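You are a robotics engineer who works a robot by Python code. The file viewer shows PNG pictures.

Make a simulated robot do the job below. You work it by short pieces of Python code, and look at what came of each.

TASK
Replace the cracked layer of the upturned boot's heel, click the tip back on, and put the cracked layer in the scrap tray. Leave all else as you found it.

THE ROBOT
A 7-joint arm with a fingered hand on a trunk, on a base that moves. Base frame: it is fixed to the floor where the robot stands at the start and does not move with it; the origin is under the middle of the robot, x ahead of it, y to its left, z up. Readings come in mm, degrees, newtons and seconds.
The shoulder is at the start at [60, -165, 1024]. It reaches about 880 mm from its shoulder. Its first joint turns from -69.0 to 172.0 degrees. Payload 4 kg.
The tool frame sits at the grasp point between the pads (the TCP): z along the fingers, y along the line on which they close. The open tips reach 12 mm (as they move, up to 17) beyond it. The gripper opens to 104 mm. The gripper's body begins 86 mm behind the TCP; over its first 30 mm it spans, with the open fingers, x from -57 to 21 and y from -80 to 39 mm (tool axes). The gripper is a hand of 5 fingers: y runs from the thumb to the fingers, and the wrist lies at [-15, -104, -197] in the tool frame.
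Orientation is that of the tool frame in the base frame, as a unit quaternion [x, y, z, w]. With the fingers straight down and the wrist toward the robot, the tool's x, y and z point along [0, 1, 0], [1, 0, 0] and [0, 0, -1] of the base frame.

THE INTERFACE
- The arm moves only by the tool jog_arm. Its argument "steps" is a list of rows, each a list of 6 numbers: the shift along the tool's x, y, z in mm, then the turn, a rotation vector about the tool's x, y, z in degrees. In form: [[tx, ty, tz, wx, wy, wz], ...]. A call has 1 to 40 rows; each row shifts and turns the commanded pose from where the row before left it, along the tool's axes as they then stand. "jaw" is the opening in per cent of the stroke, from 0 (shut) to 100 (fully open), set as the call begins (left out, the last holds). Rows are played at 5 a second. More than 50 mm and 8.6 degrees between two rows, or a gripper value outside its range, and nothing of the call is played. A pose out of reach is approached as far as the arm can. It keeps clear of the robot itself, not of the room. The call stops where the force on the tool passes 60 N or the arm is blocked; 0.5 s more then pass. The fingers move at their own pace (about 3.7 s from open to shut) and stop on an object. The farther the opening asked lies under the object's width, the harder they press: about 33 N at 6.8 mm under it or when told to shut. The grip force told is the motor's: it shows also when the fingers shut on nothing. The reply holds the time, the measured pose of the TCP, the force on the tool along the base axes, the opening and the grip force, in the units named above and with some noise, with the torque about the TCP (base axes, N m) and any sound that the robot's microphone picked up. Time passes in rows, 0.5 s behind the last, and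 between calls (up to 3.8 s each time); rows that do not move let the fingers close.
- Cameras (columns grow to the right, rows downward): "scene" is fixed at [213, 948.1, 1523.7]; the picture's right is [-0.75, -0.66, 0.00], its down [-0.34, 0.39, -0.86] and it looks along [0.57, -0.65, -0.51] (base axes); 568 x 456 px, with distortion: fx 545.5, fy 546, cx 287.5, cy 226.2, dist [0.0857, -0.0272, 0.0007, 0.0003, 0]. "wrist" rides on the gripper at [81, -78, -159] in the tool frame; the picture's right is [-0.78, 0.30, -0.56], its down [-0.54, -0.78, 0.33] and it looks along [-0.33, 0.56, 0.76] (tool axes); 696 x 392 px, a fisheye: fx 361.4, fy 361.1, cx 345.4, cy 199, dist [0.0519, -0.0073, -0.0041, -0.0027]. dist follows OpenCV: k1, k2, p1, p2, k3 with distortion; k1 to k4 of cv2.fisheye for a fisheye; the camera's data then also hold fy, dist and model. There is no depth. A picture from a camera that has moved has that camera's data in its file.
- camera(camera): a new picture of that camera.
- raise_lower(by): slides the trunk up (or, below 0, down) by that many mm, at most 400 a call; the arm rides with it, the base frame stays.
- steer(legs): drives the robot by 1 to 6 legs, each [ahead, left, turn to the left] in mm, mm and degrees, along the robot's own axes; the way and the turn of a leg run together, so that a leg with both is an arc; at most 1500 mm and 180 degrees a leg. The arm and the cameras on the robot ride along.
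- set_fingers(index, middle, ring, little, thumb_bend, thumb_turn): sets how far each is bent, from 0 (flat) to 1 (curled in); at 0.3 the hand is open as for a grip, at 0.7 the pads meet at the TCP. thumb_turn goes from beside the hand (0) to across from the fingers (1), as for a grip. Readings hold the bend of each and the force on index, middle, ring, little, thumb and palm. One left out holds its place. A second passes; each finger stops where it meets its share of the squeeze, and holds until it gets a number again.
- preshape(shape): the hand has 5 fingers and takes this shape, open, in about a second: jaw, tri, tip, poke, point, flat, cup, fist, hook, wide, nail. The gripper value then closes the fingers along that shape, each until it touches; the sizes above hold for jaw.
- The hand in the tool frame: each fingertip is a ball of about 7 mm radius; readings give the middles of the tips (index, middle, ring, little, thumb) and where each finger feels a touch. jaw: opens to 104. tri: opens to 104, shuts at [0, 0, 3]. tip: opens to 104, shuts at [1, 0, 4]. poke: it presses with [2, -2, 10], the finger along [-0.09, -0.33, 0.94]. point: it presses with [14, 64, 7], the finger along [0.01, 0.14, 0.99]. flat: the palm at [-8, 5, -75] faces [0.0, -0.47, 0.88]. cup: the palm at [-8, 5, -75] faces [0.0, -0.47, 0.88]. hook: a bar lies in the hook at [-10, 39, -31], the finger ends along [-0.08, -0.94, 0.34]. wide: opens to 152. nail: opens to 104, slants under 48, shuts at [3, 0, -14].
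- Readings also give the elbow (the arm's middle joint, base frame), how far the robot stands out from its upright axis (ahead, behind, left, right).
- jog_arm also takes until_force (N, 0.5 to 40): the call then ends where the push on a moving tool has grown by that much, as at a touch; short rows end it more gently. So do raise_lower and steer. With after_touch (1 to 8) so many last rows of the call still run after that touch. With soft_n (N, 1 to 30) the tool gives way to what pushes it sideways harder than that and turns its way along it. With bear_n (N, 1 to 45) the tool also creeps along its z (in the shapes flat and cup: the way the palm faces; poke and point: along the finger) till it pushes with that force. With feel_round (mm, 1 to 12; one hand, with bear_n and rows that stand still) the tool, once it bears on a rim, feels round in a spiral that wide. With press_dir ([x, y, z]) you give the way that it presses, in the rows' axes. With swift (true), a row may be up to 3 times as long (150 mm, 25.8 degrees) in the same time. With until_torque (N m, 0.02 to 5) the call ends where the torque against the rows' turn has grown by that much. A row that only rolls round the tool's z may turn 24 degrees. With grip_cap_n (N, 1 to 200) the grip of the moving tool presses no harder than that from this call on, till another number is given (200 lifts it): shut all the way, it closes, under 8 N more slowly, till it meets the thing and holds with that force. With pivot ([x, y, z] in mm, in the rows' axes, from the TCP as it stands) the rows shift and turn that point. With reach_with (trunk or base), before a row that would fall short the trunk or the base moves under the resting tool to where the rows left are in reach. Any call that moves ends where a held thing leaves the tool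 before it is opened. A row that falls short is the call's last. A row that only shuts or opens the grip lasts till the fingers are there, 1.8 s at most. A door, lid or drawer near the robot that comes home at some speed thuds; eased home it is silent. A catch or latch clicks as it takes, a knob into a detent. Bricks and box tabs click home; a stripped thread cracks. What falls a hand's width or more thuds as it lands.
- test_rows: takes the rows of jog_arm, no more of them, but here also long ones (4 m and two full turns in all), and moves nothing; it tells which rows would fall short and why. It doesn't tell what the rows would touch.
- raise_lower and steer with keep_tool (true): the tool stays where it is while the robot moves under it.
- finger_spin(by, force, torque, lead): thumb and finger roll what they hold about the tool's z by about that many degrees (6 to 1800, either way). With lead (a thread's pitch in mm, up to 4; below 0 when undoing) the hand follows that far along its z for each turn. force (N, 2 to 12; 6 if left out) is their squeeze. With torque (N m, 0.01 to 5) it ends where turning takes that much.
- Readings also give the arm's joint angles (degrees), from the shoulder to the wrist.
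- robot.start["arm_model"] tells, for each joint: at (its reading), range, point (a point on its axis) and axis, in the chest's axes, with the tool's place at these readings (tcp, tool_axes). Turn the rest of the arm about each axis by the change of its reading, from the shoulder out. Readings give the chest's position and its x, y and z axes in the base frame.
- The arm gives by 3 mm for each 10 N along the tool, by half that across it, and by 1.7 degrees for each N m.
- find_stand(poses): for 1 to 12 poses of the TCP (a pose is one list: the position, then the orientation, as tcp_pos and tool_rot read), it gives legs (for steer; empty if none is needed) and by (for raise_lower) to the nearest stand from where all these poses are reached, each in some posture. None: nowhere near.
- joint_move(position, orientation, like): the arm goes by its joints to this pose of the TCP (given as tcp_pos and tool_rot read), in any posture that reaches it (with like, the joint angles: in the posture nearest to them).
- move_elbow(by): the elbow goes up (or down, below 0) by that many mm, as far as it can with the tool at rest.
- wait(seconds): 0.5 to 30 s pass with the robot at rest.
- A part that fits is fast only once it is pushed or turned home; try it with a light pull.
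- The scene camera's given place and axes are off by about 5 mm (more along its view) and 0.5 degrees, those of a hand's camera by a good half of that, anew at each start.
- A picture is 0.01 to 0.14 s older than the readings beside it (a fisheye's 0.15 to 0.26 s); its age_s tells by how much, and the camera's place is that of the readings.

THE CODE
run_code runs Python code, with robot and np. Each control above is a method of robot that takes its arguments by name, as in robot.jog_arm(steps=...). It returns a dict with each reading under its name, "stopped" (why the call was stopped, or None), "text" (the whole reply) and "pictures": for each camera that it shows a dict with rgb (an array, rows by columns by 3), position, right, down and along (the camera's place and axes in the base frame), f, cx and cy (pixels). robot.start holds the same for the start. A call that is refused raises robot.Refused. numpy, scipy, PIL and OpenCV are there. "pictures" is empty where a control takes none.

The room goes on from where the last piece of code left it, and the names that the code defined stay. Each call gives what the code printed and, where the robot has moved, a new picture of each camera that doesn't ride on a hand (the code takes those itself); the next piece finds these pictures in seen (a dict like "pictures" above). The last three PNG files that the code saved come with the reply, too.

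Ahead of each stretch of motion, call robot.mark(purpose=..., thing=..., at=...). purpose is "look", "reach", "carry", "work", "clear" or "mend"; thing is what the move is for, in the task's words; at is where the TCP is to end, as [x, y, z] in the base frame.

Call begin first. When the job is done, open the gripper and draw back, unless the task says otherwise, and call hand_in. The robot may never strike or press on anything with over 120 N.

Request:
begin()

```text
The code runs in /workdir/runs/start0.
time_s: 0.0
tcp_pos: [637.8, -36.8, 1267.7]
tool_rot: [0.707, 0.707, 0.0, -0.001]
wrist_force: [-0.2, -0.4, 0.4]
ft_torque: [0.04, 0.0, 0.01]
width: 103.7
gripper_force: 0.0
shape: jaw
bend: [0.3, 0.3, 0.3, 0.3, 0.3, 0.97]
finger forces: [0.1, 0.1, 0.0, 0.0, 0.0, 0.0]
fingertips: [[5.8, 58.3, 2.7], [-10.5, 59.2, 3.6], [-28.3, 58.8, 0.1], [-42.9, 56.9, -19.1], [0.0, -59.2, 2.3]]
joint angles: [130.7, 0.6, -76.1, 22.7, -101.5, 98.7, -158.4]
elbow: [315.5, -150.8, 1250.2]
trunk travel left (down, up): [-519.0, 391.0]
robot x, y, heading: [-0.1, -1.0, -0.0]
stands out: [713.0, 240.0, 240.0, 240.0]
chest position: [3.7, -1.1, 1023.4]
chest axes: [[1.0, 0.0, -0.003], [0.0, 1.0, 0.0012], [0.003, -0.0012, 1.0]]
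at 0 s; pictures: scene
```

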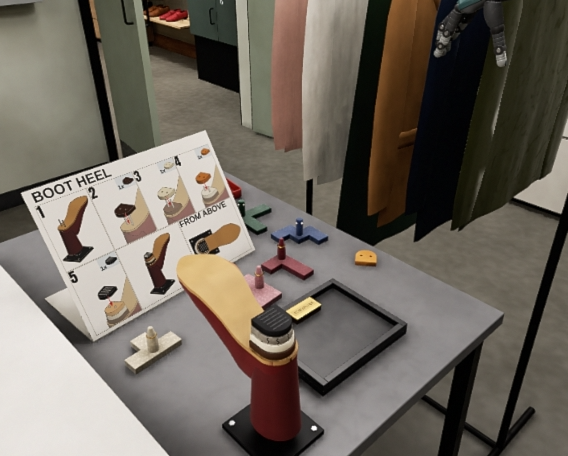

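```python
from PIL import Image
import json
print({k:v for k,v in robot.start.items() if k not in ('pictures','text')})
s=robot.camera(camera='scene'); w=robot.camera(camera='wrist')
S0=s['pictures']['scene']; W0=w['pictures']['wrist']
print({k:v for k,v in S0.items() if k!='rgb'});print({k:v for k,v in W0.items() if k!='rgb'})
def up(p,name,box=None,k=3):
    im=Image.fromarray(p['rgb'] if isinstance(p,dict) else p)
    if box: im=im.crop(box)
    im.resize((int(im.width*k),int(im.height*k)),Image.BICUBIC).save(name)
up(S0,'a.png',(10,120,270,350),5)
up(S0,'b.png',(110,190,420,456),4)
up(W0,'c.png',None,2)
```

```text
{'stopped': None, 'time_s': 0.0, 'tcp_pos': [637.8, -36.8, 1267.7], 'tool_rot': [0.707, 0.707, 0.0, -0.001], 'wrist_force': [-0.2, -0.4, 0.4], 'ft_torque': [0.04, 0.0, 0.01], 'width': 103.7, 'gripper_force': 0.0, 'shape': 'jaw', 'bend': [0.3, 0.3, 0.3, 0.3, 0.3, 0.97], 'finger forces': [0.1, 0.1, 0.0, 0.0, 0.0, 0.0], 'fingertips': [[5.8, 58.3, 2.7], [-10.5, 59.2, 3.6], [-28.3, 58.8, 0.1], [-42.9, 56.9, -19.1], [0.0, -59.2, 2.3]], 'joint angles': [130.7, 0.6, -76.1, 22.7, -101.5, 98.7, -158.4], 'elbow': [315.5, -150.8, 1250.2], 'trunk travel left (down, up)': [-519.0, 391.0], 'robot x, y, heading': [-0.1, -1.0, -0.0], 'stands out': [713.0, 240.0, 240.0, 240.0], 'chest position': [3.7, -1.1, 1023.4], 'chest axes': [[1.0, 0.0, -0.003], [0.0, 1.0, 0.0012], [0.003, -0.0012, 1.0]], 'arm_model': {'at': [130.7, 0.62, -76.09, 22.67, -101.53, 98.66, -158.41], 'range': [[-66.0, 170.0], [-23.0, 147.0], [-147.0, 147.0], [2.0, 144.0], [-164.0, 164.0], [-115.0, 115.0], [-172.0, 172.0]], 'point': [[57.0, -93.8, 0.2], [57.0, -163.8, 0.3], [134.1, -164.8, 67.0], [311.1, -147.8, 226.5], [385.2, -128.4, 297.3], [524.5, -49.0, 444.4], [557.8, -49.0, 400.7]], 'axis': [[0.0, -1.0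, 0.0012], [0.6544, -0.0009, -0.7562], [0.7561, -0.0101, 0.6544], [-0.6372, -0.2396, 0.7325], [0.6401, 0.3649, 0.6761], [-0.2934, 0.9294, -0.2239], [0.6056, -0.0006, -0.7957]], 'slides': [False, False, False, False, False, False, False], 'tcp': [629.9, -34.2, 247.7], 'tool_axes': [[-0.0006, 1.0, -0.0011], [1.0, 0.0006, 0.0048], [0.0048, -0.0011, -1.0]]}}
{'position': array([ 213. ,  948.1, 1523.7]), 'right': array([-0.7512, -0.66  ,  0.    ]), 'down': array([-0.3384,  0.3852, -0.8586]), 'along': array([ 0.5667, -0.645 , -0.5127]), 'f': 545.5, 'cx': 287.5, 'cy': 226.2, 'fy': 546.0, 'dist': array([ 0.0857, -0.0272,  0.0007,  0.0003,  0.    ]), 'model': 'radial', 'age_s': 0.094}
{'position': array([ 558.6,   42.8, 1426. ]), 'right': array([ 0.2992, -0.7768,  0.554 ]), 'down': array([-0.7764, -0.5357, -0.332 ]), 'along': array([ 0.5546, -0.3309, -0.7635]), 'f': 361.4, 'cx': 345.4, 'cy': 199.0, 'fy': 361.1, 'dist': array([ 0.0519, -0.0073, -0.0041, -0.0027]), 'model': 'fisheye', 'age_s': 0.252}
at 0 s; pictures: a.png, b.png, c.png
```

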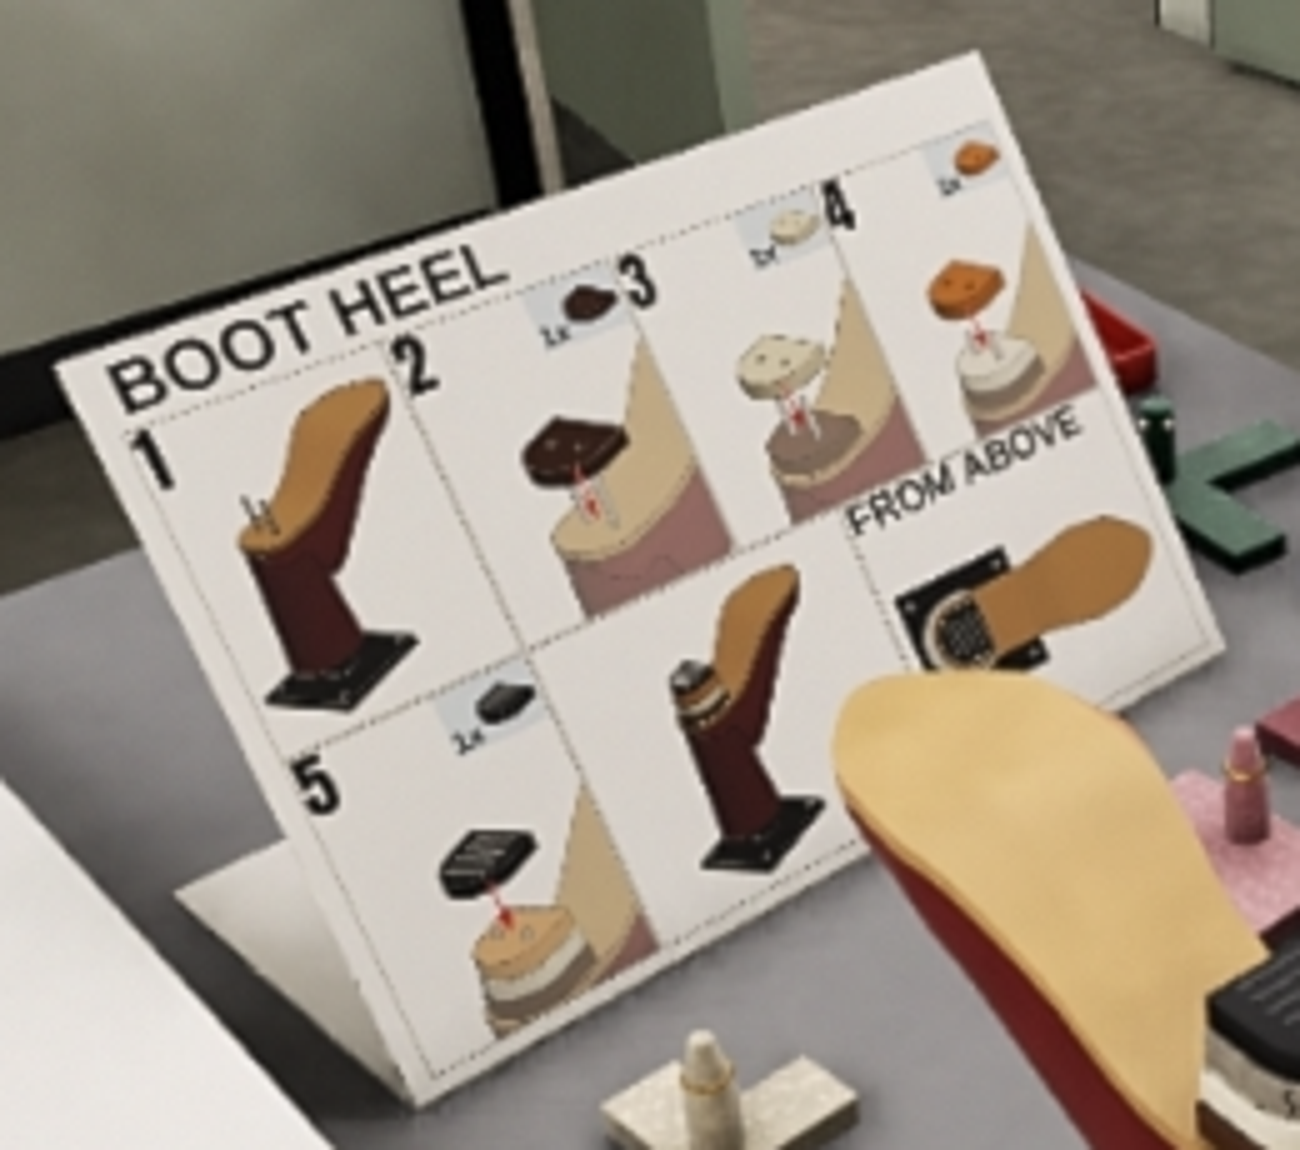

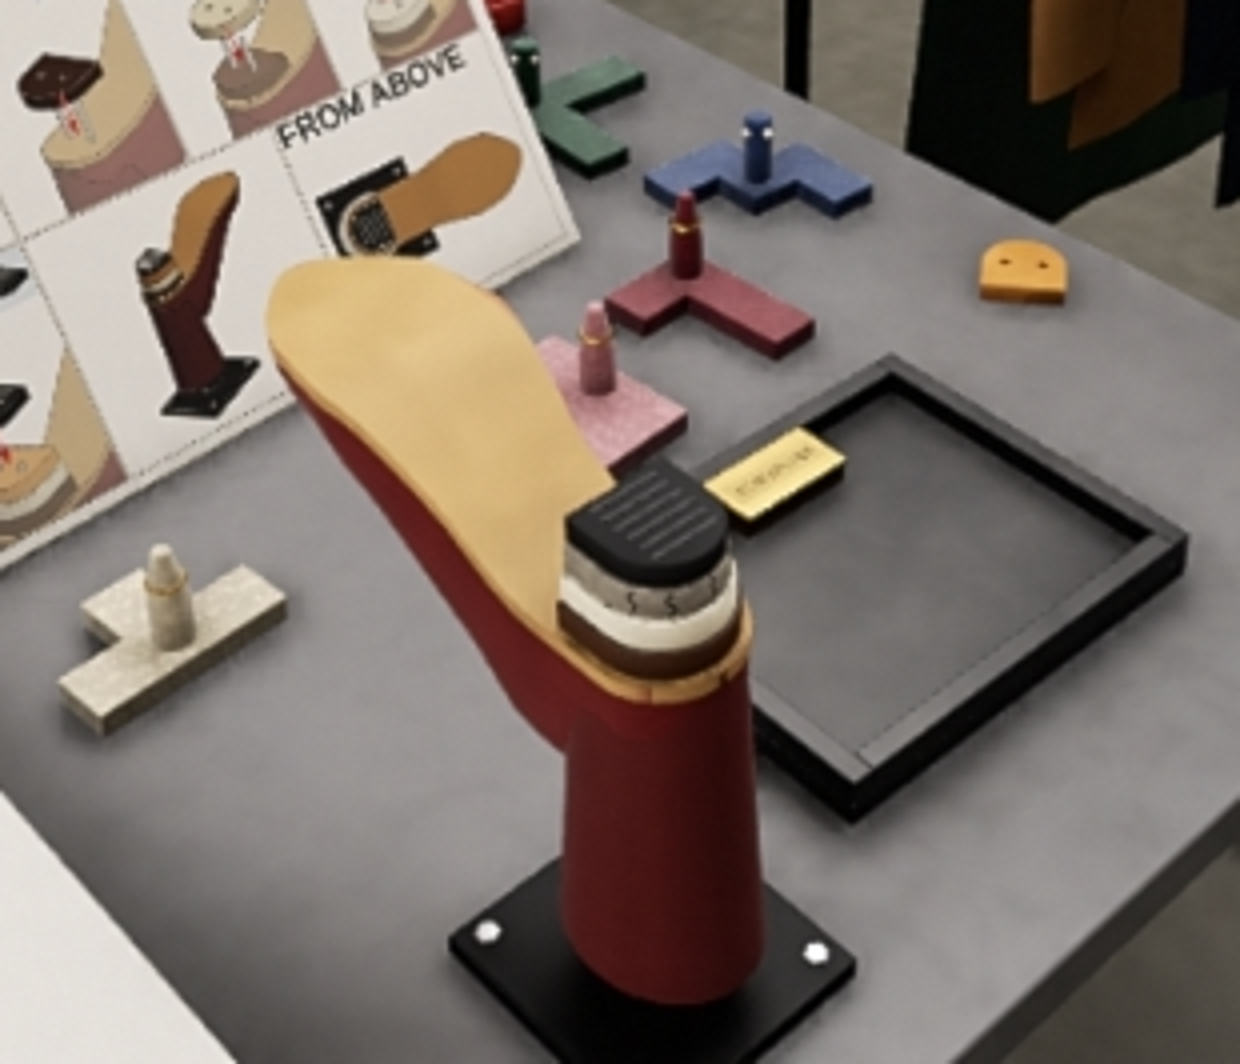

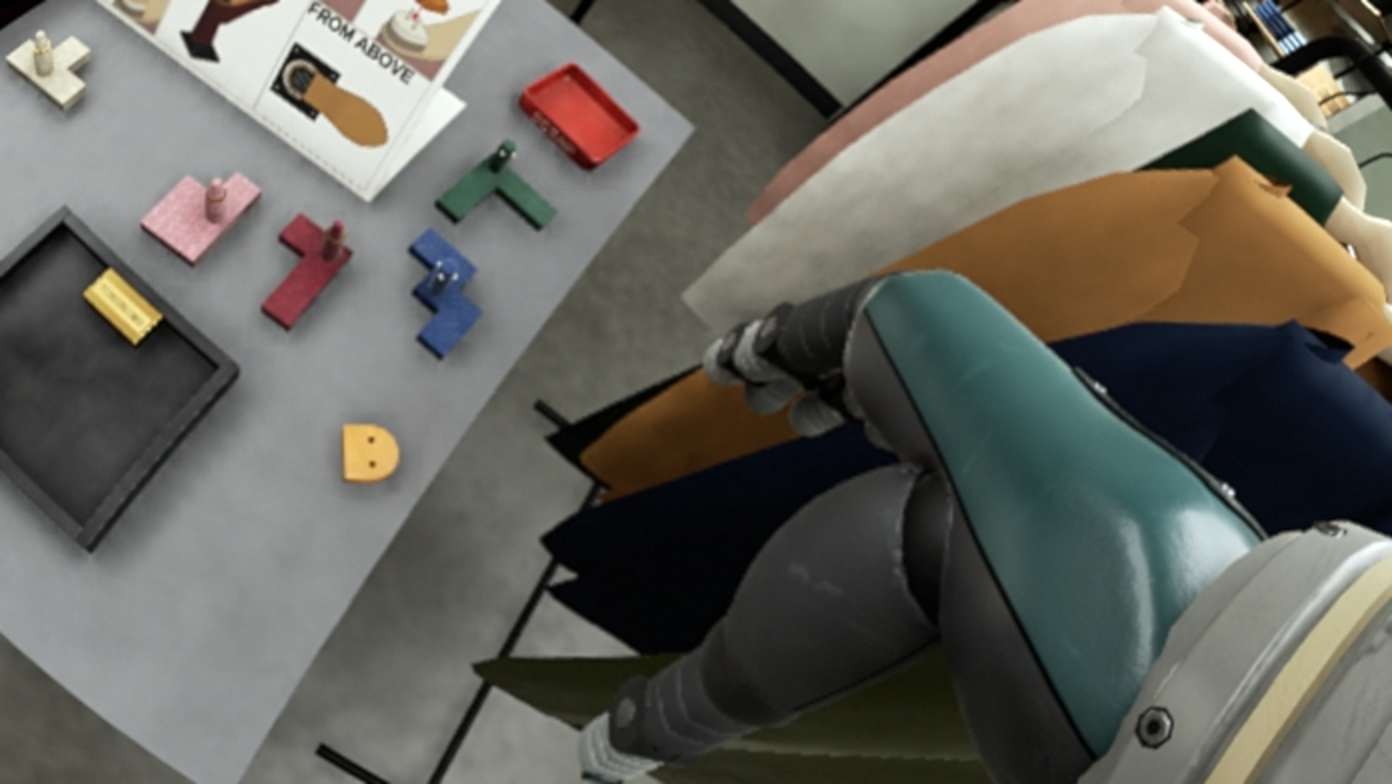

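```python
import cv2
from scipy.spatial.transform import Rotation as R
from scipy.optimize import least_squares
np.set_printoptions(precision=2,suppress=True,linewidth=150)
def KM(p): return np.array([[p['f'],0,p['cx']],[0,p['fy'],p['cy']],[0,0,1.]])
def RC(p):
    M=np.array([p['right'],p['down'],p['along']],float).T
    u,_,v=np.linalg.svd(M); return u@v
def ray(p,uv):
    uv=np.array(uv,float).reshape(-1,1,2)
    if p['model']=='fisheye': n=cv2.fisheye.undistortPoints(uv,KM(p),np.array(p['dist'],float))
    else: n=cv2.undistortPoints(uv,KM(p),np.array(p['dist'],float))
    n=n.reshape(-1,2); d=np.c_[n,np.ones(len(n))]@RC(p).T
    d/=np.linalg.norm(d,axis=1)[:,None]
    return d[0] if len(d)==1 else d
def proj(p,X):
    X=np.array(X,float).reshape(-1,3); c=(X-p['position'])@RC(p)
    if p['model']=='fisheye':
        r=np.hypot(c[:,0],c[:,1]); th=np.arctan2(r,c[:,2]); k=p['dist']
        td=th*(1+k[0]*th**2+k[1]*th**4+k[2]*th**6+k[3]*th**8)
        o=np.c_[p['f']*td*c[:,0]/r+p['cx'],p['fy']*td*c[:,1]/r+p['cy']]
    else:
        o=cv2.projectPoints(c.reshape(-1,1,3),np.zeros(3),np.zeros(3),KM(p),np.array(p['dist'],float))[0].reshape(-1,2)
    return o[0] if len(o)==1 else o
def onz(p,uv,z):
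    d=ray(p,uv); o=np.array(p['position'])
    if d.ndim==1: return o+d*(z-o[2])/d[2]
    return o+d*((z-o[2])/d[:,2])[:,None]
def tri(obs):
    A=np.zeros((3,3));b=np.zeros(3)
    for p,uv in obs:
        d=ray(p,uv);M=np.eye(3)-np.outer(d,d);A+=M;b+=M@p['position']
    X=np.linalg.solve(A,b)
    return X,[np.round(proj(p,X)-uv,1) for p,uv in obs]
def sb(x,y): return (110+(x+.5)/4-.5,190+(y+.5)/4-.5)
def wb(x,y): return ((x+.5)/2-.5,(y+.5)/2-.5)
for n,a,b in [('hole1',sb(1005,262),wb(371,439)),('hole2',sb(1043,265),wb(372,464)),('trayc',sb(890,353),wb(238,368)),('trayc2',sb(1187,536),wb(86,546)),('cardcorner',sb(579,238),wb(369,201)),('redpeg',sb(685,194),wb(338,226)),('pinkpeg',sb(596,304),wb(218,183)),('whitepeg',sb(161,548),wb(40,34))]:
    print(n,*tri([(S0,a),(W0,b)]))
def avg(cam,n=8):
    ps=[robot.camera(camera=cam)['pictures'][cam] for i in range(n)]
    p=dict(ps[-1]); p['rgb']=np.clip(np.mean([q['rgb'].astype(float) for q in ps],0),0,255).round().astype(np.uint8); return p
S0=avg('scene');W0=avg('wrist')
up(S0,'a.png',(235,295,315,375),12)
up(S0,'b.png',(345,240,390,275),16)
up(W0,'c.png',(160,200,215,255),16)
```

```text
hole1 [776.57  45.17 816.96] [array([1.3, 0.6]), array([ 0.4, -1.8])]
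hole2 [757.98  33.45 817.21] [array([1.4, 0.7]), array([ 0.4, -2. ])]
trayc [762.11 172.81 828.4 ] [array([1.8, 1. ]), array([ 0.7, -2.6])]
trayc2 [572.   194.13 827.45] [array([0.8, 0.3]), array([ 0.2, -1. ])]
cardcorner [988.98 179.91 806.2 ] [array([1.3, 1.2]), array([ 0.7, -2. ])]
redpeg [907.97 173.54 867.04] [array([1.8, 1.5]), array([ 1. , -2.9])]
pinkpeg [873.93 282.84 866.02] [array([1.4, 1.2]), array([ 0.7, -2.1])]
whitepeg [891.74 544.77 863.64] [array([1.4, 1.3]), array([ 0.6, -1.7])]
at 0 s; pictures: a.png, b.png, c.png
```

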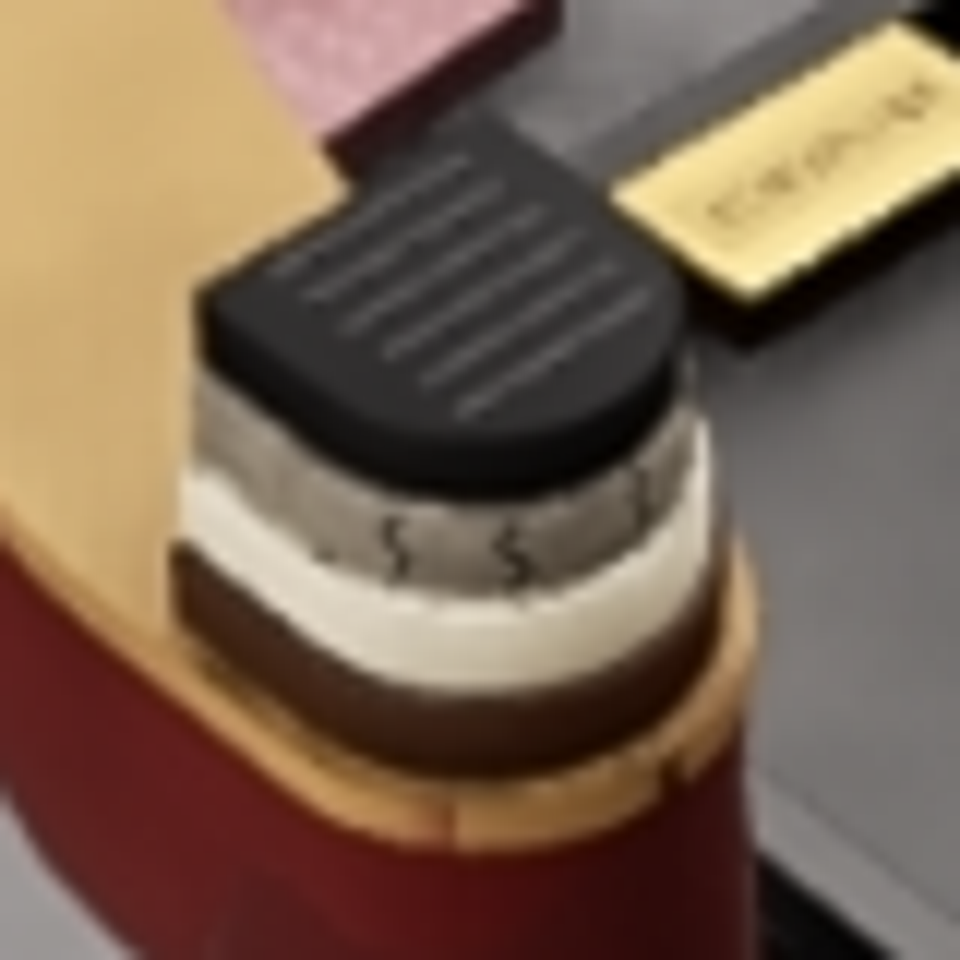

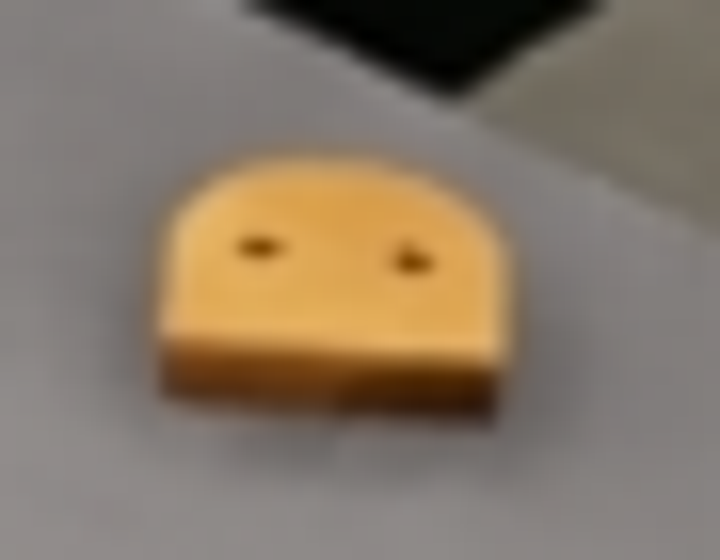

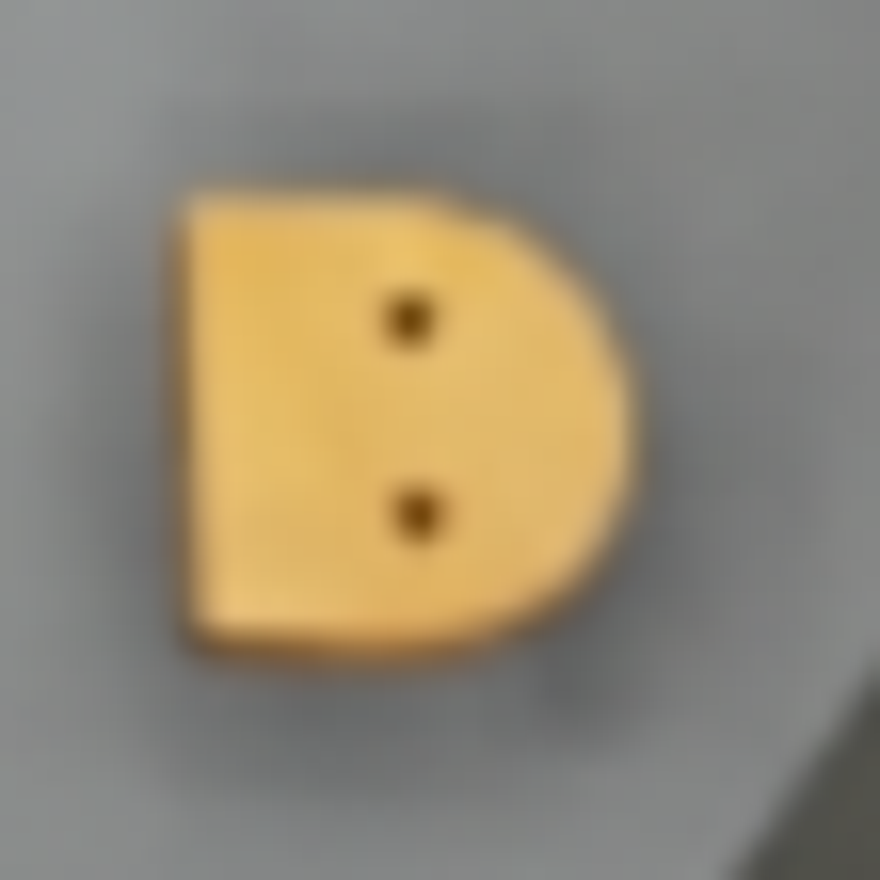

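```python
for n,uv,z in [('boltL',sb(487,931),817),('boltR',sb(816,953),817),('plateL',sb(449,936),815),('plateR',sb(856,962),815)]:
    print(n,onz(S0,uv,z))
def cz(box,k): return lambda x,y:(box[0]+(x+.5)/k-.5,box[1]+(y+.5)/k-.5)
f=cz((235,295),12)
for z in (1000,1010,1020,1030,1040,1050):
    a=onz(S0,f(198,295),z);b=onz(S0,f(478,105),z);c=onz(S0,f(610,400),z)
    print(z,a,b,c,np.linalg.norm(a-b),np.degrees(np.arctan2(*(a-b)[[1,0]])))
g=cz((160,200),16)
for uv in [(185,195),(198,635),(636,430),(410,320),(418,514),(400,192)]:
    print(onz(W0,g(*uv),817))
for uv in [(520,97),(572,62),(641,128),(592,167)]: print('scrap',onz(W0,wb(*uv),830))
for uv in [(694,127),(238,783),(0,632),(195,783)]: print('table',onz(W0,wb(*uv),807))
for uv in [(503,313),(362,455),(0,245),(165,455),(0,265),(323,392)]: print('tableS',onz(S0,uv,807))
print(proj(S0,[637.8,-36.8,1267.7]))
up(S0,'a.png',(420,0,530,80),10)
```

```text
boltL [665.06 566.84 817.  ]
boltR [561.72 489.9  817.  ]
plateL [675.87 577.11 815.  ]
plateR [548.54 481.56 815.  ]
1000 [ 657.93  522.01 1000.  ] [ 656.84  473.01 1000.  ] [ 607.93  503.2  1000.  ] 49.01040570426231 88.7229140384544
1010 [ 649.44  530.15 1010.  ] [ 648.36  482.08 1010.  ] [ 600.39  511.7  1010.  ] 48.074556826961164 88.7229140384542
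1020 [ 640.94  538.28 1020.  ] [ 639.89  491.16 1020.  ] [ 592.85  520.19 1020.  ] 47.13870794966002 88.72291403845426
1030 [ 632.44  546.42 1030.  ] [ 631.41  500.23 1030.  ] [ 585.3   528.69 1030.  ] 46.2028590723587 88.72291403845419
1040 [ 623.95  554.55 1040.  ] [ 622.94  509.3  1040.  ] [ 577.76  537.18 1040.  ] 45.26701019505755 88.72291403845439
1050 [ 615.45  562.69 1050.  ] [ 614.46  518.37 1050.  ] [ 570.22  545.68 1050.  ] 44.331161317756404 88.72291403845418
[771.11  71.73 817.  ]
[730.49  46.05 817.  ]
[775.8   16.91 817.  ]
[772.79  44.04 817.  ]
[754.64  32.57 817.  ]
[784.6   52.24 817.  ]
scrap [1209.85  126.13  830.  ]
scrap [1321.7   107.39  830.  ]
scrap [1298.06  -14.84  830.  ]
scrap [1185.34    8.24  830.  ]
table [1401.74  -78.84  807.  ]
table [472.61   8.7  807.  ]
table [475.25 225.44 807.  ]
table [456.63  38.46 807.  ]
tableS [458.06  15.98 807.  ]
tableS [482.7  472.78 807.  ]
tableS [1461.48  562.66  807.  ]
tableS [703.92 666.06 807.  ]
tableS [1378.97  600.57  807.  ]
tableS [599.91 416.9  807.  ]
[469.58  59.27]
at 0 s; pictures: a.png
```

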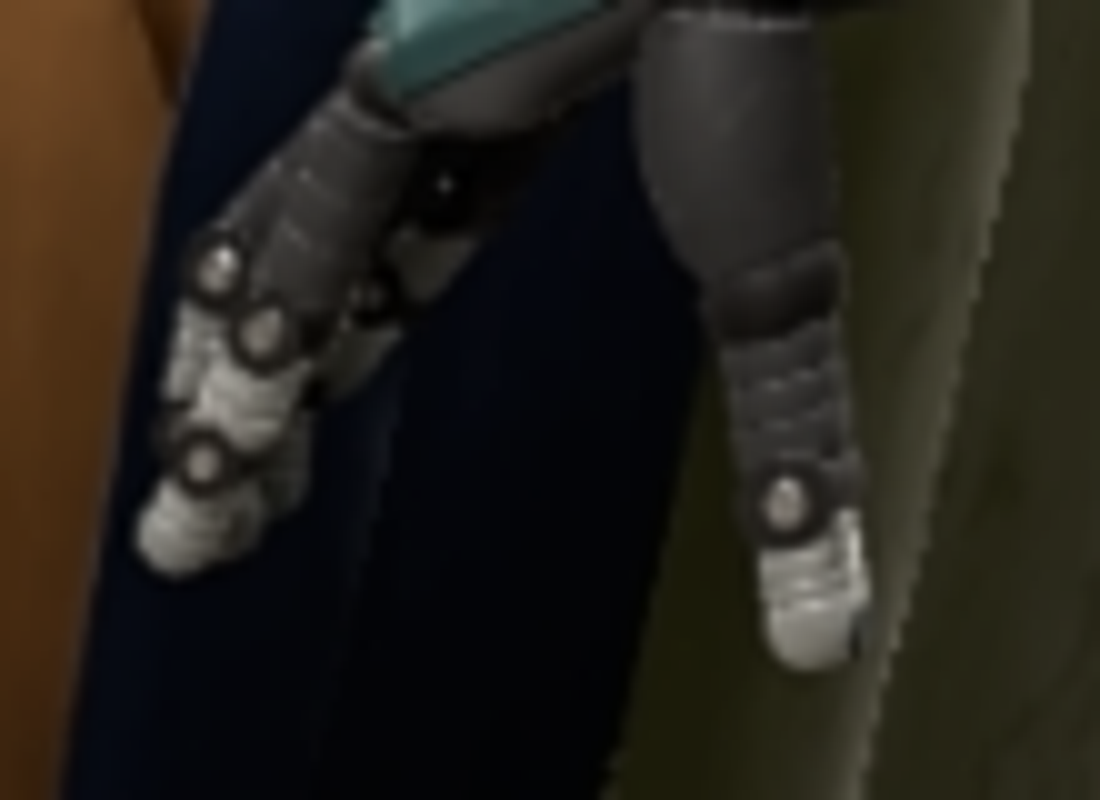

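```python
up(S0,'a.png',(284,150,568,456),4)
up(S0,'b.png',(200,0,568,280),3.5)
up(W0,'c.png',None,2)
for n,uv in [('footA',(425,396)),('footB',(533,408)),('post',(497,440)),('post2',(309,210)),('leg',(452,455))]: print(n,onz(S0,uv,20))
for n,uv in [('f1',(537,403)),('f2',(320,749)),('b1',(597,490)),('b2',(435,783))]: print(n,onz(W0,wb(*uv),20))
def Rz(yaw):  # fingers down; yaw = heading of tool y
    c,s=np.cos(np.radians(yaw)),np.sin(np.radians(yaw))
    return np.array([[-s,c,0],[c,s,0],[0,0,-1.]]).T
def Q(M): return list(R.from_matrix(M).as_quat())
def pose(p,M): return [float(x) for x in list(p)+Q(M)]
for yaw in (-90,-45,0,45,90,135):
    for n,p in [('heel',(613,528,1025)),('spare',(763,40,815)),('scrap',(1253,57,850))]:
        r=robot.find_stand(poses=[pose(p,Rz(yaw))]); print(yaw,n,r['text'])
```

```text
footA [ 747.79 -390.64   20.  ]
footB [ 453.39 -590.03   20.  ]
post [ 490.65 -384.37   20.  ]
post2 [ 1901.54 -1158.      20.  ]
leg [ 571.1  -237.28   20.  ]
f1 [1328.88 -221.18   20.  ]
f2 [ 486.03 -141.05   20.  ]
b1 [1224.04 -432.42   20.  ]
b2 [ 517.57 -362.25   20.  ]
-90 heel legs: [[300.0, 375.0, 0.0]]
by: 0.0
-90 spare legs: [[225.0, 150.0, 0.0]]
by: 0.0
-90 scrap legs: None
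by: None
-45 heel legs: [[300.0, 300.0, 0.0]]
by: 0.0
-45 spare legs: [[150.0, 75.0, 0.0]]
by: 0.0
-45 scrap legs: [[450.0, 375.0, 0.0], [0.0, 0.0, 30.0]]
by: 0.0
0 heel legs: [[150.0, 300.0, 0.0]]
by: 0.0
0 spare legs: [[150.0, 0.0, 0.0]]
by: 0.0
0 scrap legs: [[450.0, 375.0, 0.0], [0.0, 0.0, 30.0]]
by: 0.0
45 heel legs: [[225.0, 225.0, 0.0]]
by: 0.0
45 spare legs: [[150.0, 0.0, 0.0]]
by: 0.0
45 scrap legs: None
by: None
90 heel legs: [[225.0, 225.0, 0.0]]
by: 100.0
90 spare legs: [[225.0, -75.0, 0.0]]
by: 0.0
90 scrap legs: None
by: None
135 heel legs: [[300.0, 300.0, 0.0]]
by: 0.0
135 spare legs: [[225.0, 150.0, 0.0], [0.0, 0.0, 15.0]]
by: 0.0
135 scrap legs: None
by: None
at 0 s; pictures: scene, a.png, b.png, c.png
```

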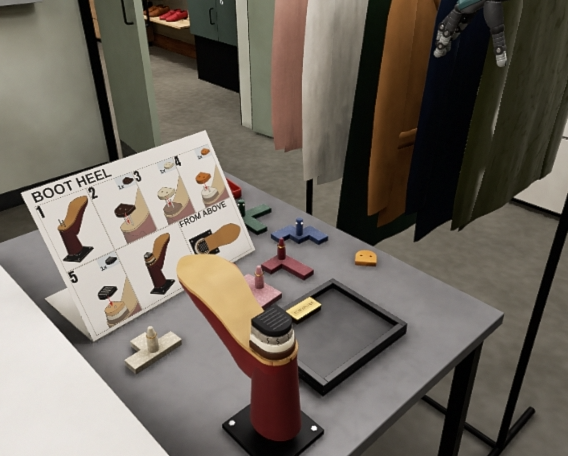

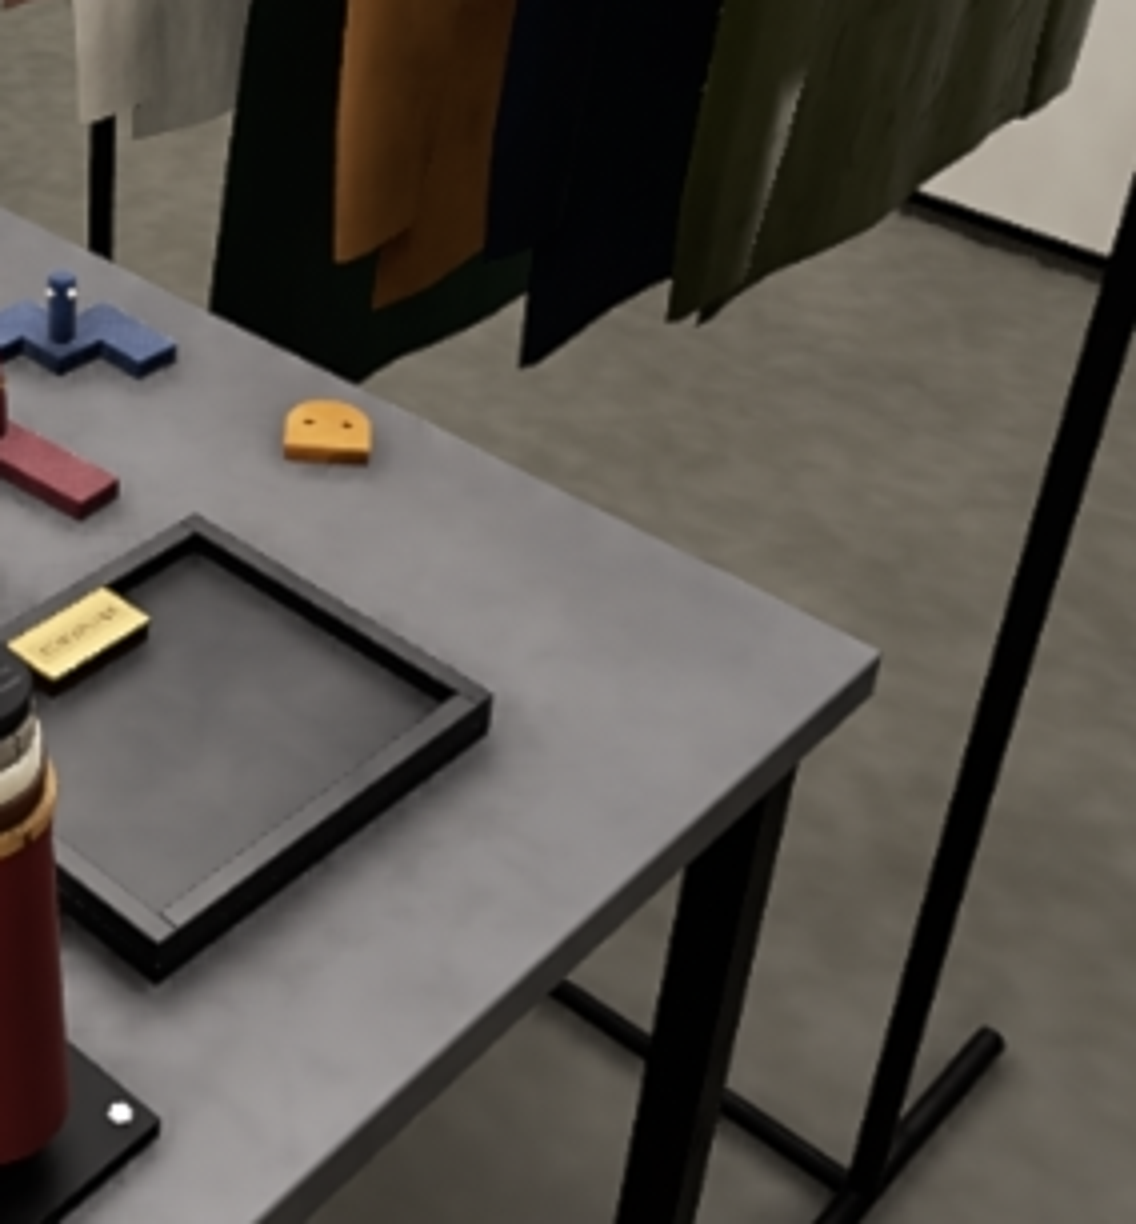

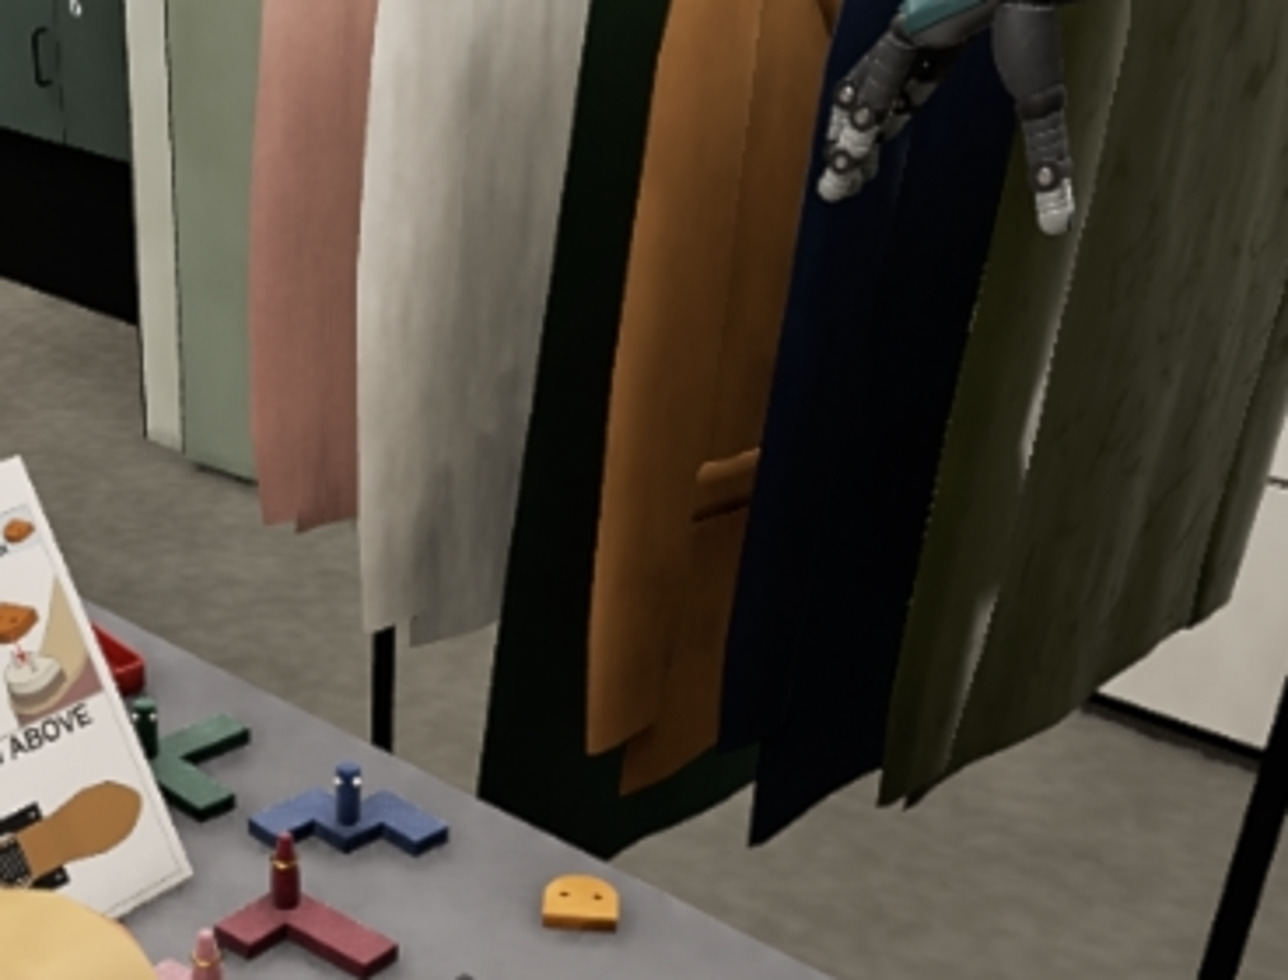

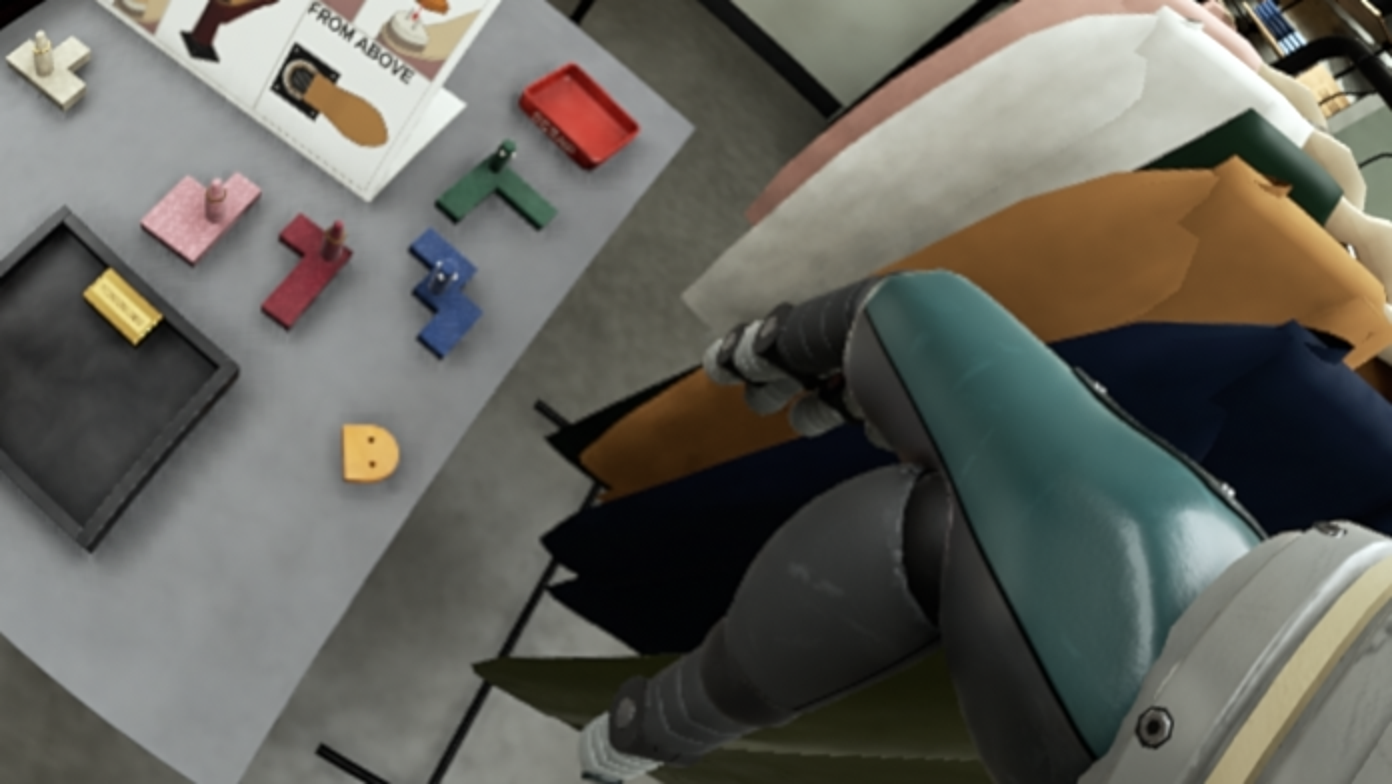

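```python
AM=robot.start['arm_model']
Aat=np.array(AM['at']);Ap=np.array(AM['point']);Aa=np.array(AM['axis']);Aa/=np.linalg.norm(Aa,axis=1)[:,None];Ar=np.array(AM['range'])
def fk(q):
    M=np.eye(3);t=np.zeros(3);pts=[]
    for i in range(7):
        pts.append(M@Ap[i]+t)
        Ri=R.from_rotvec(Aa[i]*np.radians(q[i]-Aat[i])).as_matrix()
        t=t+M@(Ap[i]-Ri@Ap[i]);M=M@Ri
    return M@np.array(AM['tcp'])+t, M@np.array(AM['tool_axes']).T, np.array(pts)
def ik(p,M,stand,q0=None,w=0.02):
    x,y,h,z=stand;B=R.from_euler('z',h,degrees=True).as_matrix();o=np.array([x,y,z])
    pl=B.T@(np.array(p)-o);Ml=B.T@M
    q0=Aat if q0 is None else np.array(q0)
    mid=Ar.mean(1);half=(Ar[:,1]-Ar[:,0])/2
    def res(q):
        a,b,_=fk(q)
        return np.r_[a-pl,200*R.from_matrix(b@Ml.T).as_rotvec(),1.0*((q-mid)/half)**3]
    s=least_squares(res,np.clip(q0,Ar[:,0]+1,Ar[:,1]-1),bounds=(Ar[:,0],Ar[:,1]))
    pts=fk(s.x)[2]@B.T+o
    return s.x,np.linalg.norm(s.fun[:6]),pts
for st in [(150,350,0,1024),(150,400,0,1124),(200,330,0,1124),(100,400,20,1124),(150,380,30,1124)]:
    print(st)
    for n,p,yaw in [('heelup',(613,528,1120),-3),('heel',(613,528,1015),-3),('park',(525,330,812),-3),('park2',(620,100,812),-3)]:
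        q,e,pts=ik(p,Rz(yaw),st); print('  ',n,q.round(0),round(e,1),pts[3].round(0))
# card top right corner: assume on the plane through right-bottom corner, normal along the bottom edge
cb1=onz(S0,(254.5,249.5),806);cb0=onz(S0,(93.5,341),806);print(cb0,cb1)
e=(cb0-cb1)/np.linalg.norm(cb0-cb1)
for uv,c in (((205.3,129.7),cb1),((20.5,192.5),cb0)):
    d=ray(S0,uv);o=S0['position'];print(o+d*((c-o)@e)/(d@e))
for uv in [(515,200),(558,218),(240,128),(272,138),(0,212),(118,162)]: print(uv,onz(S0,uv,0))
for P in [(200,330,1024),(300,330,800),(440,330,200),(300,200,800)]: print(P,proj(S0,P))
```

```text
(150, 350, 0, 1024)
   heelup [137.  -0. -94.  79. -79.  90. -99.] 0.0 [ 438.  209. 1273.]
   heel [129.   1. -97.  92. -88.  84. -86.] 0.0 [ 472.  201. 1237.]
   park [ 110.   30. -113.  142. -122.   85.  -61.] 0.0 [ 493.   30. 1124.]
   park2 [  76.   78.  -79.  129. -124.   69. -121.] 0.0 [ 295. -142. 1008.]
(150, 400, 0, 1124)
   heelup [130.   9. -98. 100. -88.  84. -87.] 0.0 [ 468.  201. 1340.]
   heel [ 120.    8. -103.  108. -100.   80.  -76.] 0.0 [ 502.  208. 1292.]
   park [  82.   44. -111.  141. -151.   88.  -72.] 0.0 [ 459.   11. 1084.]
   park2 [  50.   81.  -69.  121. -136.   53. -123.] 0.0 [ 266.  -97. 1085.]
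(200, 330, 0, 1124)
   heelup [133.  -2. -95.  95. -84.  86. -80.] 0.0 [ 505.  200. 1355.]
   heel [ 123.   -5. -101.  103.  -96.   83.  -69.] 0.0 [ 542.  213. 1304.]
   park [  99.   15. -127.  142. -139.   90.  -40.] 0.0 [ 588.   95. 1163.]
   park2 [  46.   78.  -68.  135. -147.   65. -110.] 0.0 [ 327. -162. 1067.]
(100, 400, 20, 1124)
   heelup [ 130.   31. -105.  104.  -93.   90.  -88.] 0.0 [ 485.  199. 1314.]
   heel [ 119.   32. -108.  112. -105.   86.  -78.] 0.0 [ 514.  202. 1264.]
   park [  62.   72.  -90.  143. -153.   87.  -80.] 0.0 [ 421.    5. 1066.]
   park2 [  39.  104.  -71.  119. -137.   36. -109.] 0.0 [ 289.  -61. 1180.]
(150, 380, 30, 1124)
   heelup [ 136.   38. -107.  115.  -89.   96.  -77.] 0.0 [ 551.  201. 1321.]
   heel [ 124.   38. -111.  123. -101.   91.  -67.] 0.0 [ 582.  213. 1275.]
   park [ 110.   61. -147.  144. -142.   81.  -53.] 46.5 [ 574.   98. 1170.]
   park2 [  67.  122. -103.  130. -145.   37. -106.] 0.0 [ 298.  -68. 1183.]
[1002.87  601.55  806.  ] [993.89 179.01 806.  ]
[1142.87  175.84 1068.76]
[1158.07  598.25 1064.81]
(515, 200) [ 1096.98 -2069.33     0.  ]
(558, 218) [  841.55 -2014.04     0.  ]
(240, 128) [ 3154.79 -1841.46     0.  ]
(272, 138) [ 2828.88 -1854.29     0.  ]
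(0, 212) [3204.64  -26.96    0.  ]
(118, 162) [3306.67 -848.99    0.  ]
(200, 330, 1024) [652.64 397.27]
(300, 330, 800) [522.21 468.9 ]
(440, 330, 200) [398.99 612.24]
(300, 200, 800) [553.3  414.92]
at 0 s; pictures: none, as the robot has not moved
```

```python
from scipy.spatial.transform import Slerp
from scipy.interpolate import CubicSpline
last=robot.start
def rep(r,full=False):
    global last; last=r
    M=R.from_quat(r['tool_rot']).as_matrix()
    print('t',r['time_s'],'tcp',r['tcp_pos'],'yaw %.2f'%np.degrees(np.arctan2(M[1,1],M[0,1])),'z',np.round(M[:,2]*57.3,2)[:2],'F',r['wrist_force'],'T',r['ft_torque'],'w',r['width'],'g',r['gripper_force'],'stop',r['stopped'])
    if full: print(r['text'])
    else:
        for k in r:
            if k not in robot.start and k!='pictures': print('   ',k,r[k])
    return r
def cur(): return np.array(last['tcp_pos'],float),R.from_quat(last['tool_rot']).as_matrix()
def rows_of(P,Ms):
    out=[]
    for i in range(1,len(P)):
        out.append([float(v) for v in np.r_[Ms[i-1].T@(P[i]-P[i-1]),R.from_matrix(Ms[i-1].T@Ms[i]).as_rotvec(degrees=True)]])
    return out
def plan(p1,M1,via=(),v=40,w=7,start=None,rs=(0,1),nmin=2):
    # Bezier path with control points via; smooth speed profile
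    p0,M0=start or cur()
    C=np.array([p0,*via,p1],float);u=np.linspace(0,1,400)[:,None,None]
    B=np.repeat(C[None],400,0)
    while B.shape[1]>1: B=B[:,:-1]*(1-u)+B[:,1:]*u
    B=B[:,0];L=np.r_[0,np.cumsum(np.linalg.norm(np.diff(B,axis=0),axis=1))]+np.arange(400)*1e-9
    sl=Slerp([0,1],R.from_matrix([M0,M1]))
    for n in range(nmin,41):
        t=np.linspace(0,1,n+1);s=0.25*t+0.75*(1-np.cos(np.pi*t))/2
        P=np.array([np.interp(s*L[-1],L,B[:,k]) for k in range(3)]).T
        Ms=sl(np.clip((s-rs[0])/(rs[1]-rs[0]),0,1)).as_matrix()
        rw=np.array(rows_of(P,Ms))
        if np.linalg.norm(rw[:,:3],axis=1).max()<=v and np.linalg.norm(rw[:,3:],axis=1).max()<=w: break
    return rw.tolist()
def go(p1,M1,via=(),v=40,w=7,rs=(0,1),nmin=2,start=None,**kw):
    return rep(robot.jog_arm(steps=plan(p1,M1,via,v,w,start,rs,nmin),**kw))
V={}
def shot(name,n=6):
    rs=[robot.camera(camera='wrist') for i in range(n)]
    ps=[r['pictures']['wrist'] for r in rs]
    p=dict(ps[-1]); p['rgb']=np.clip(np.mean([q['rgb'].astype(float) for q in ps],0),0,255).round().astype(np.uint8)
    for k in ('position','right','down','along'): p[k]=np.mean([q[k] for q in ps],0)
    rr=[r for r in rs if 'tcp_pos' in r] or [last]
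    p['tcp']=np.mean([r['tcp_pos'] for r in rr],0);p['M']=R.from_quat([r['tool_rot'] for r in rr]).mean().as_matrix();p['r']=rr[-1]
    V[name]=p;return p
print(robot.camera(camera='wrist')['text'])
shot('start')
robot.mark(purpose='reach',thing='heel tip',at=[613,528,1130])
rep(robot.steer(legs=[[80,390,0]]),True)
p=shot('a');up(p,'a.png',None,2)
```

```text
taken
t 2.7 tcp [717.6, 353.1, 1267.7] yaw 0.08 z [-0.08  0.24] F [0.2, 1.2, -0.5] T [0.01, 0.0, -0.01] w 103.7 g 0.0 stop None
time_s: 2.7
tcp_pos: [717.6, 353.1, 1267.7]
tool_rot: [0.707, 0.708, 0.001, -0.002]
wrist_force: [0.2, 1.2, -0.5]
ft_torque: [0.01, 0.0, -0.01]
width: 103.7
gripper_force: 0.0
shape: jaw
bend: [0.3, 0.3, 0.3, 0.3, 0.3, 0.97]
finger forces: [0.0, 0.0, 0.1, 0.1, 0.0, 0.0]
fingertips: [[5.8, 58.3, 2.7], [-10.5, 59.2, 3.6], [-28.3, 58.8, 0.1], [-42.9, 56.9, -19.1], [0.0, -59.2, 2.3]]
joint angles: [130.7, 0.6, -76.1, 22.6, -101.5, 98.7, -158.5]
elbow: [393.9, 244.4, 1248.0]
trunk travel left (down, up): [-519.0, 391.0]
robot x, y, heading: [78.2, 388.4, 0.2]
stands out: [713.0, 240.0, 240.0, 240.0]
chest position: [82.4, 389.9, 1023.5]
chest axes: [[1.0, 0.001, -0.0028], [-0.001, 1.0, 0.0018], [0.0028, -0.0018, 1.0]]
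at 3 s; pictures: scene, a.png
```

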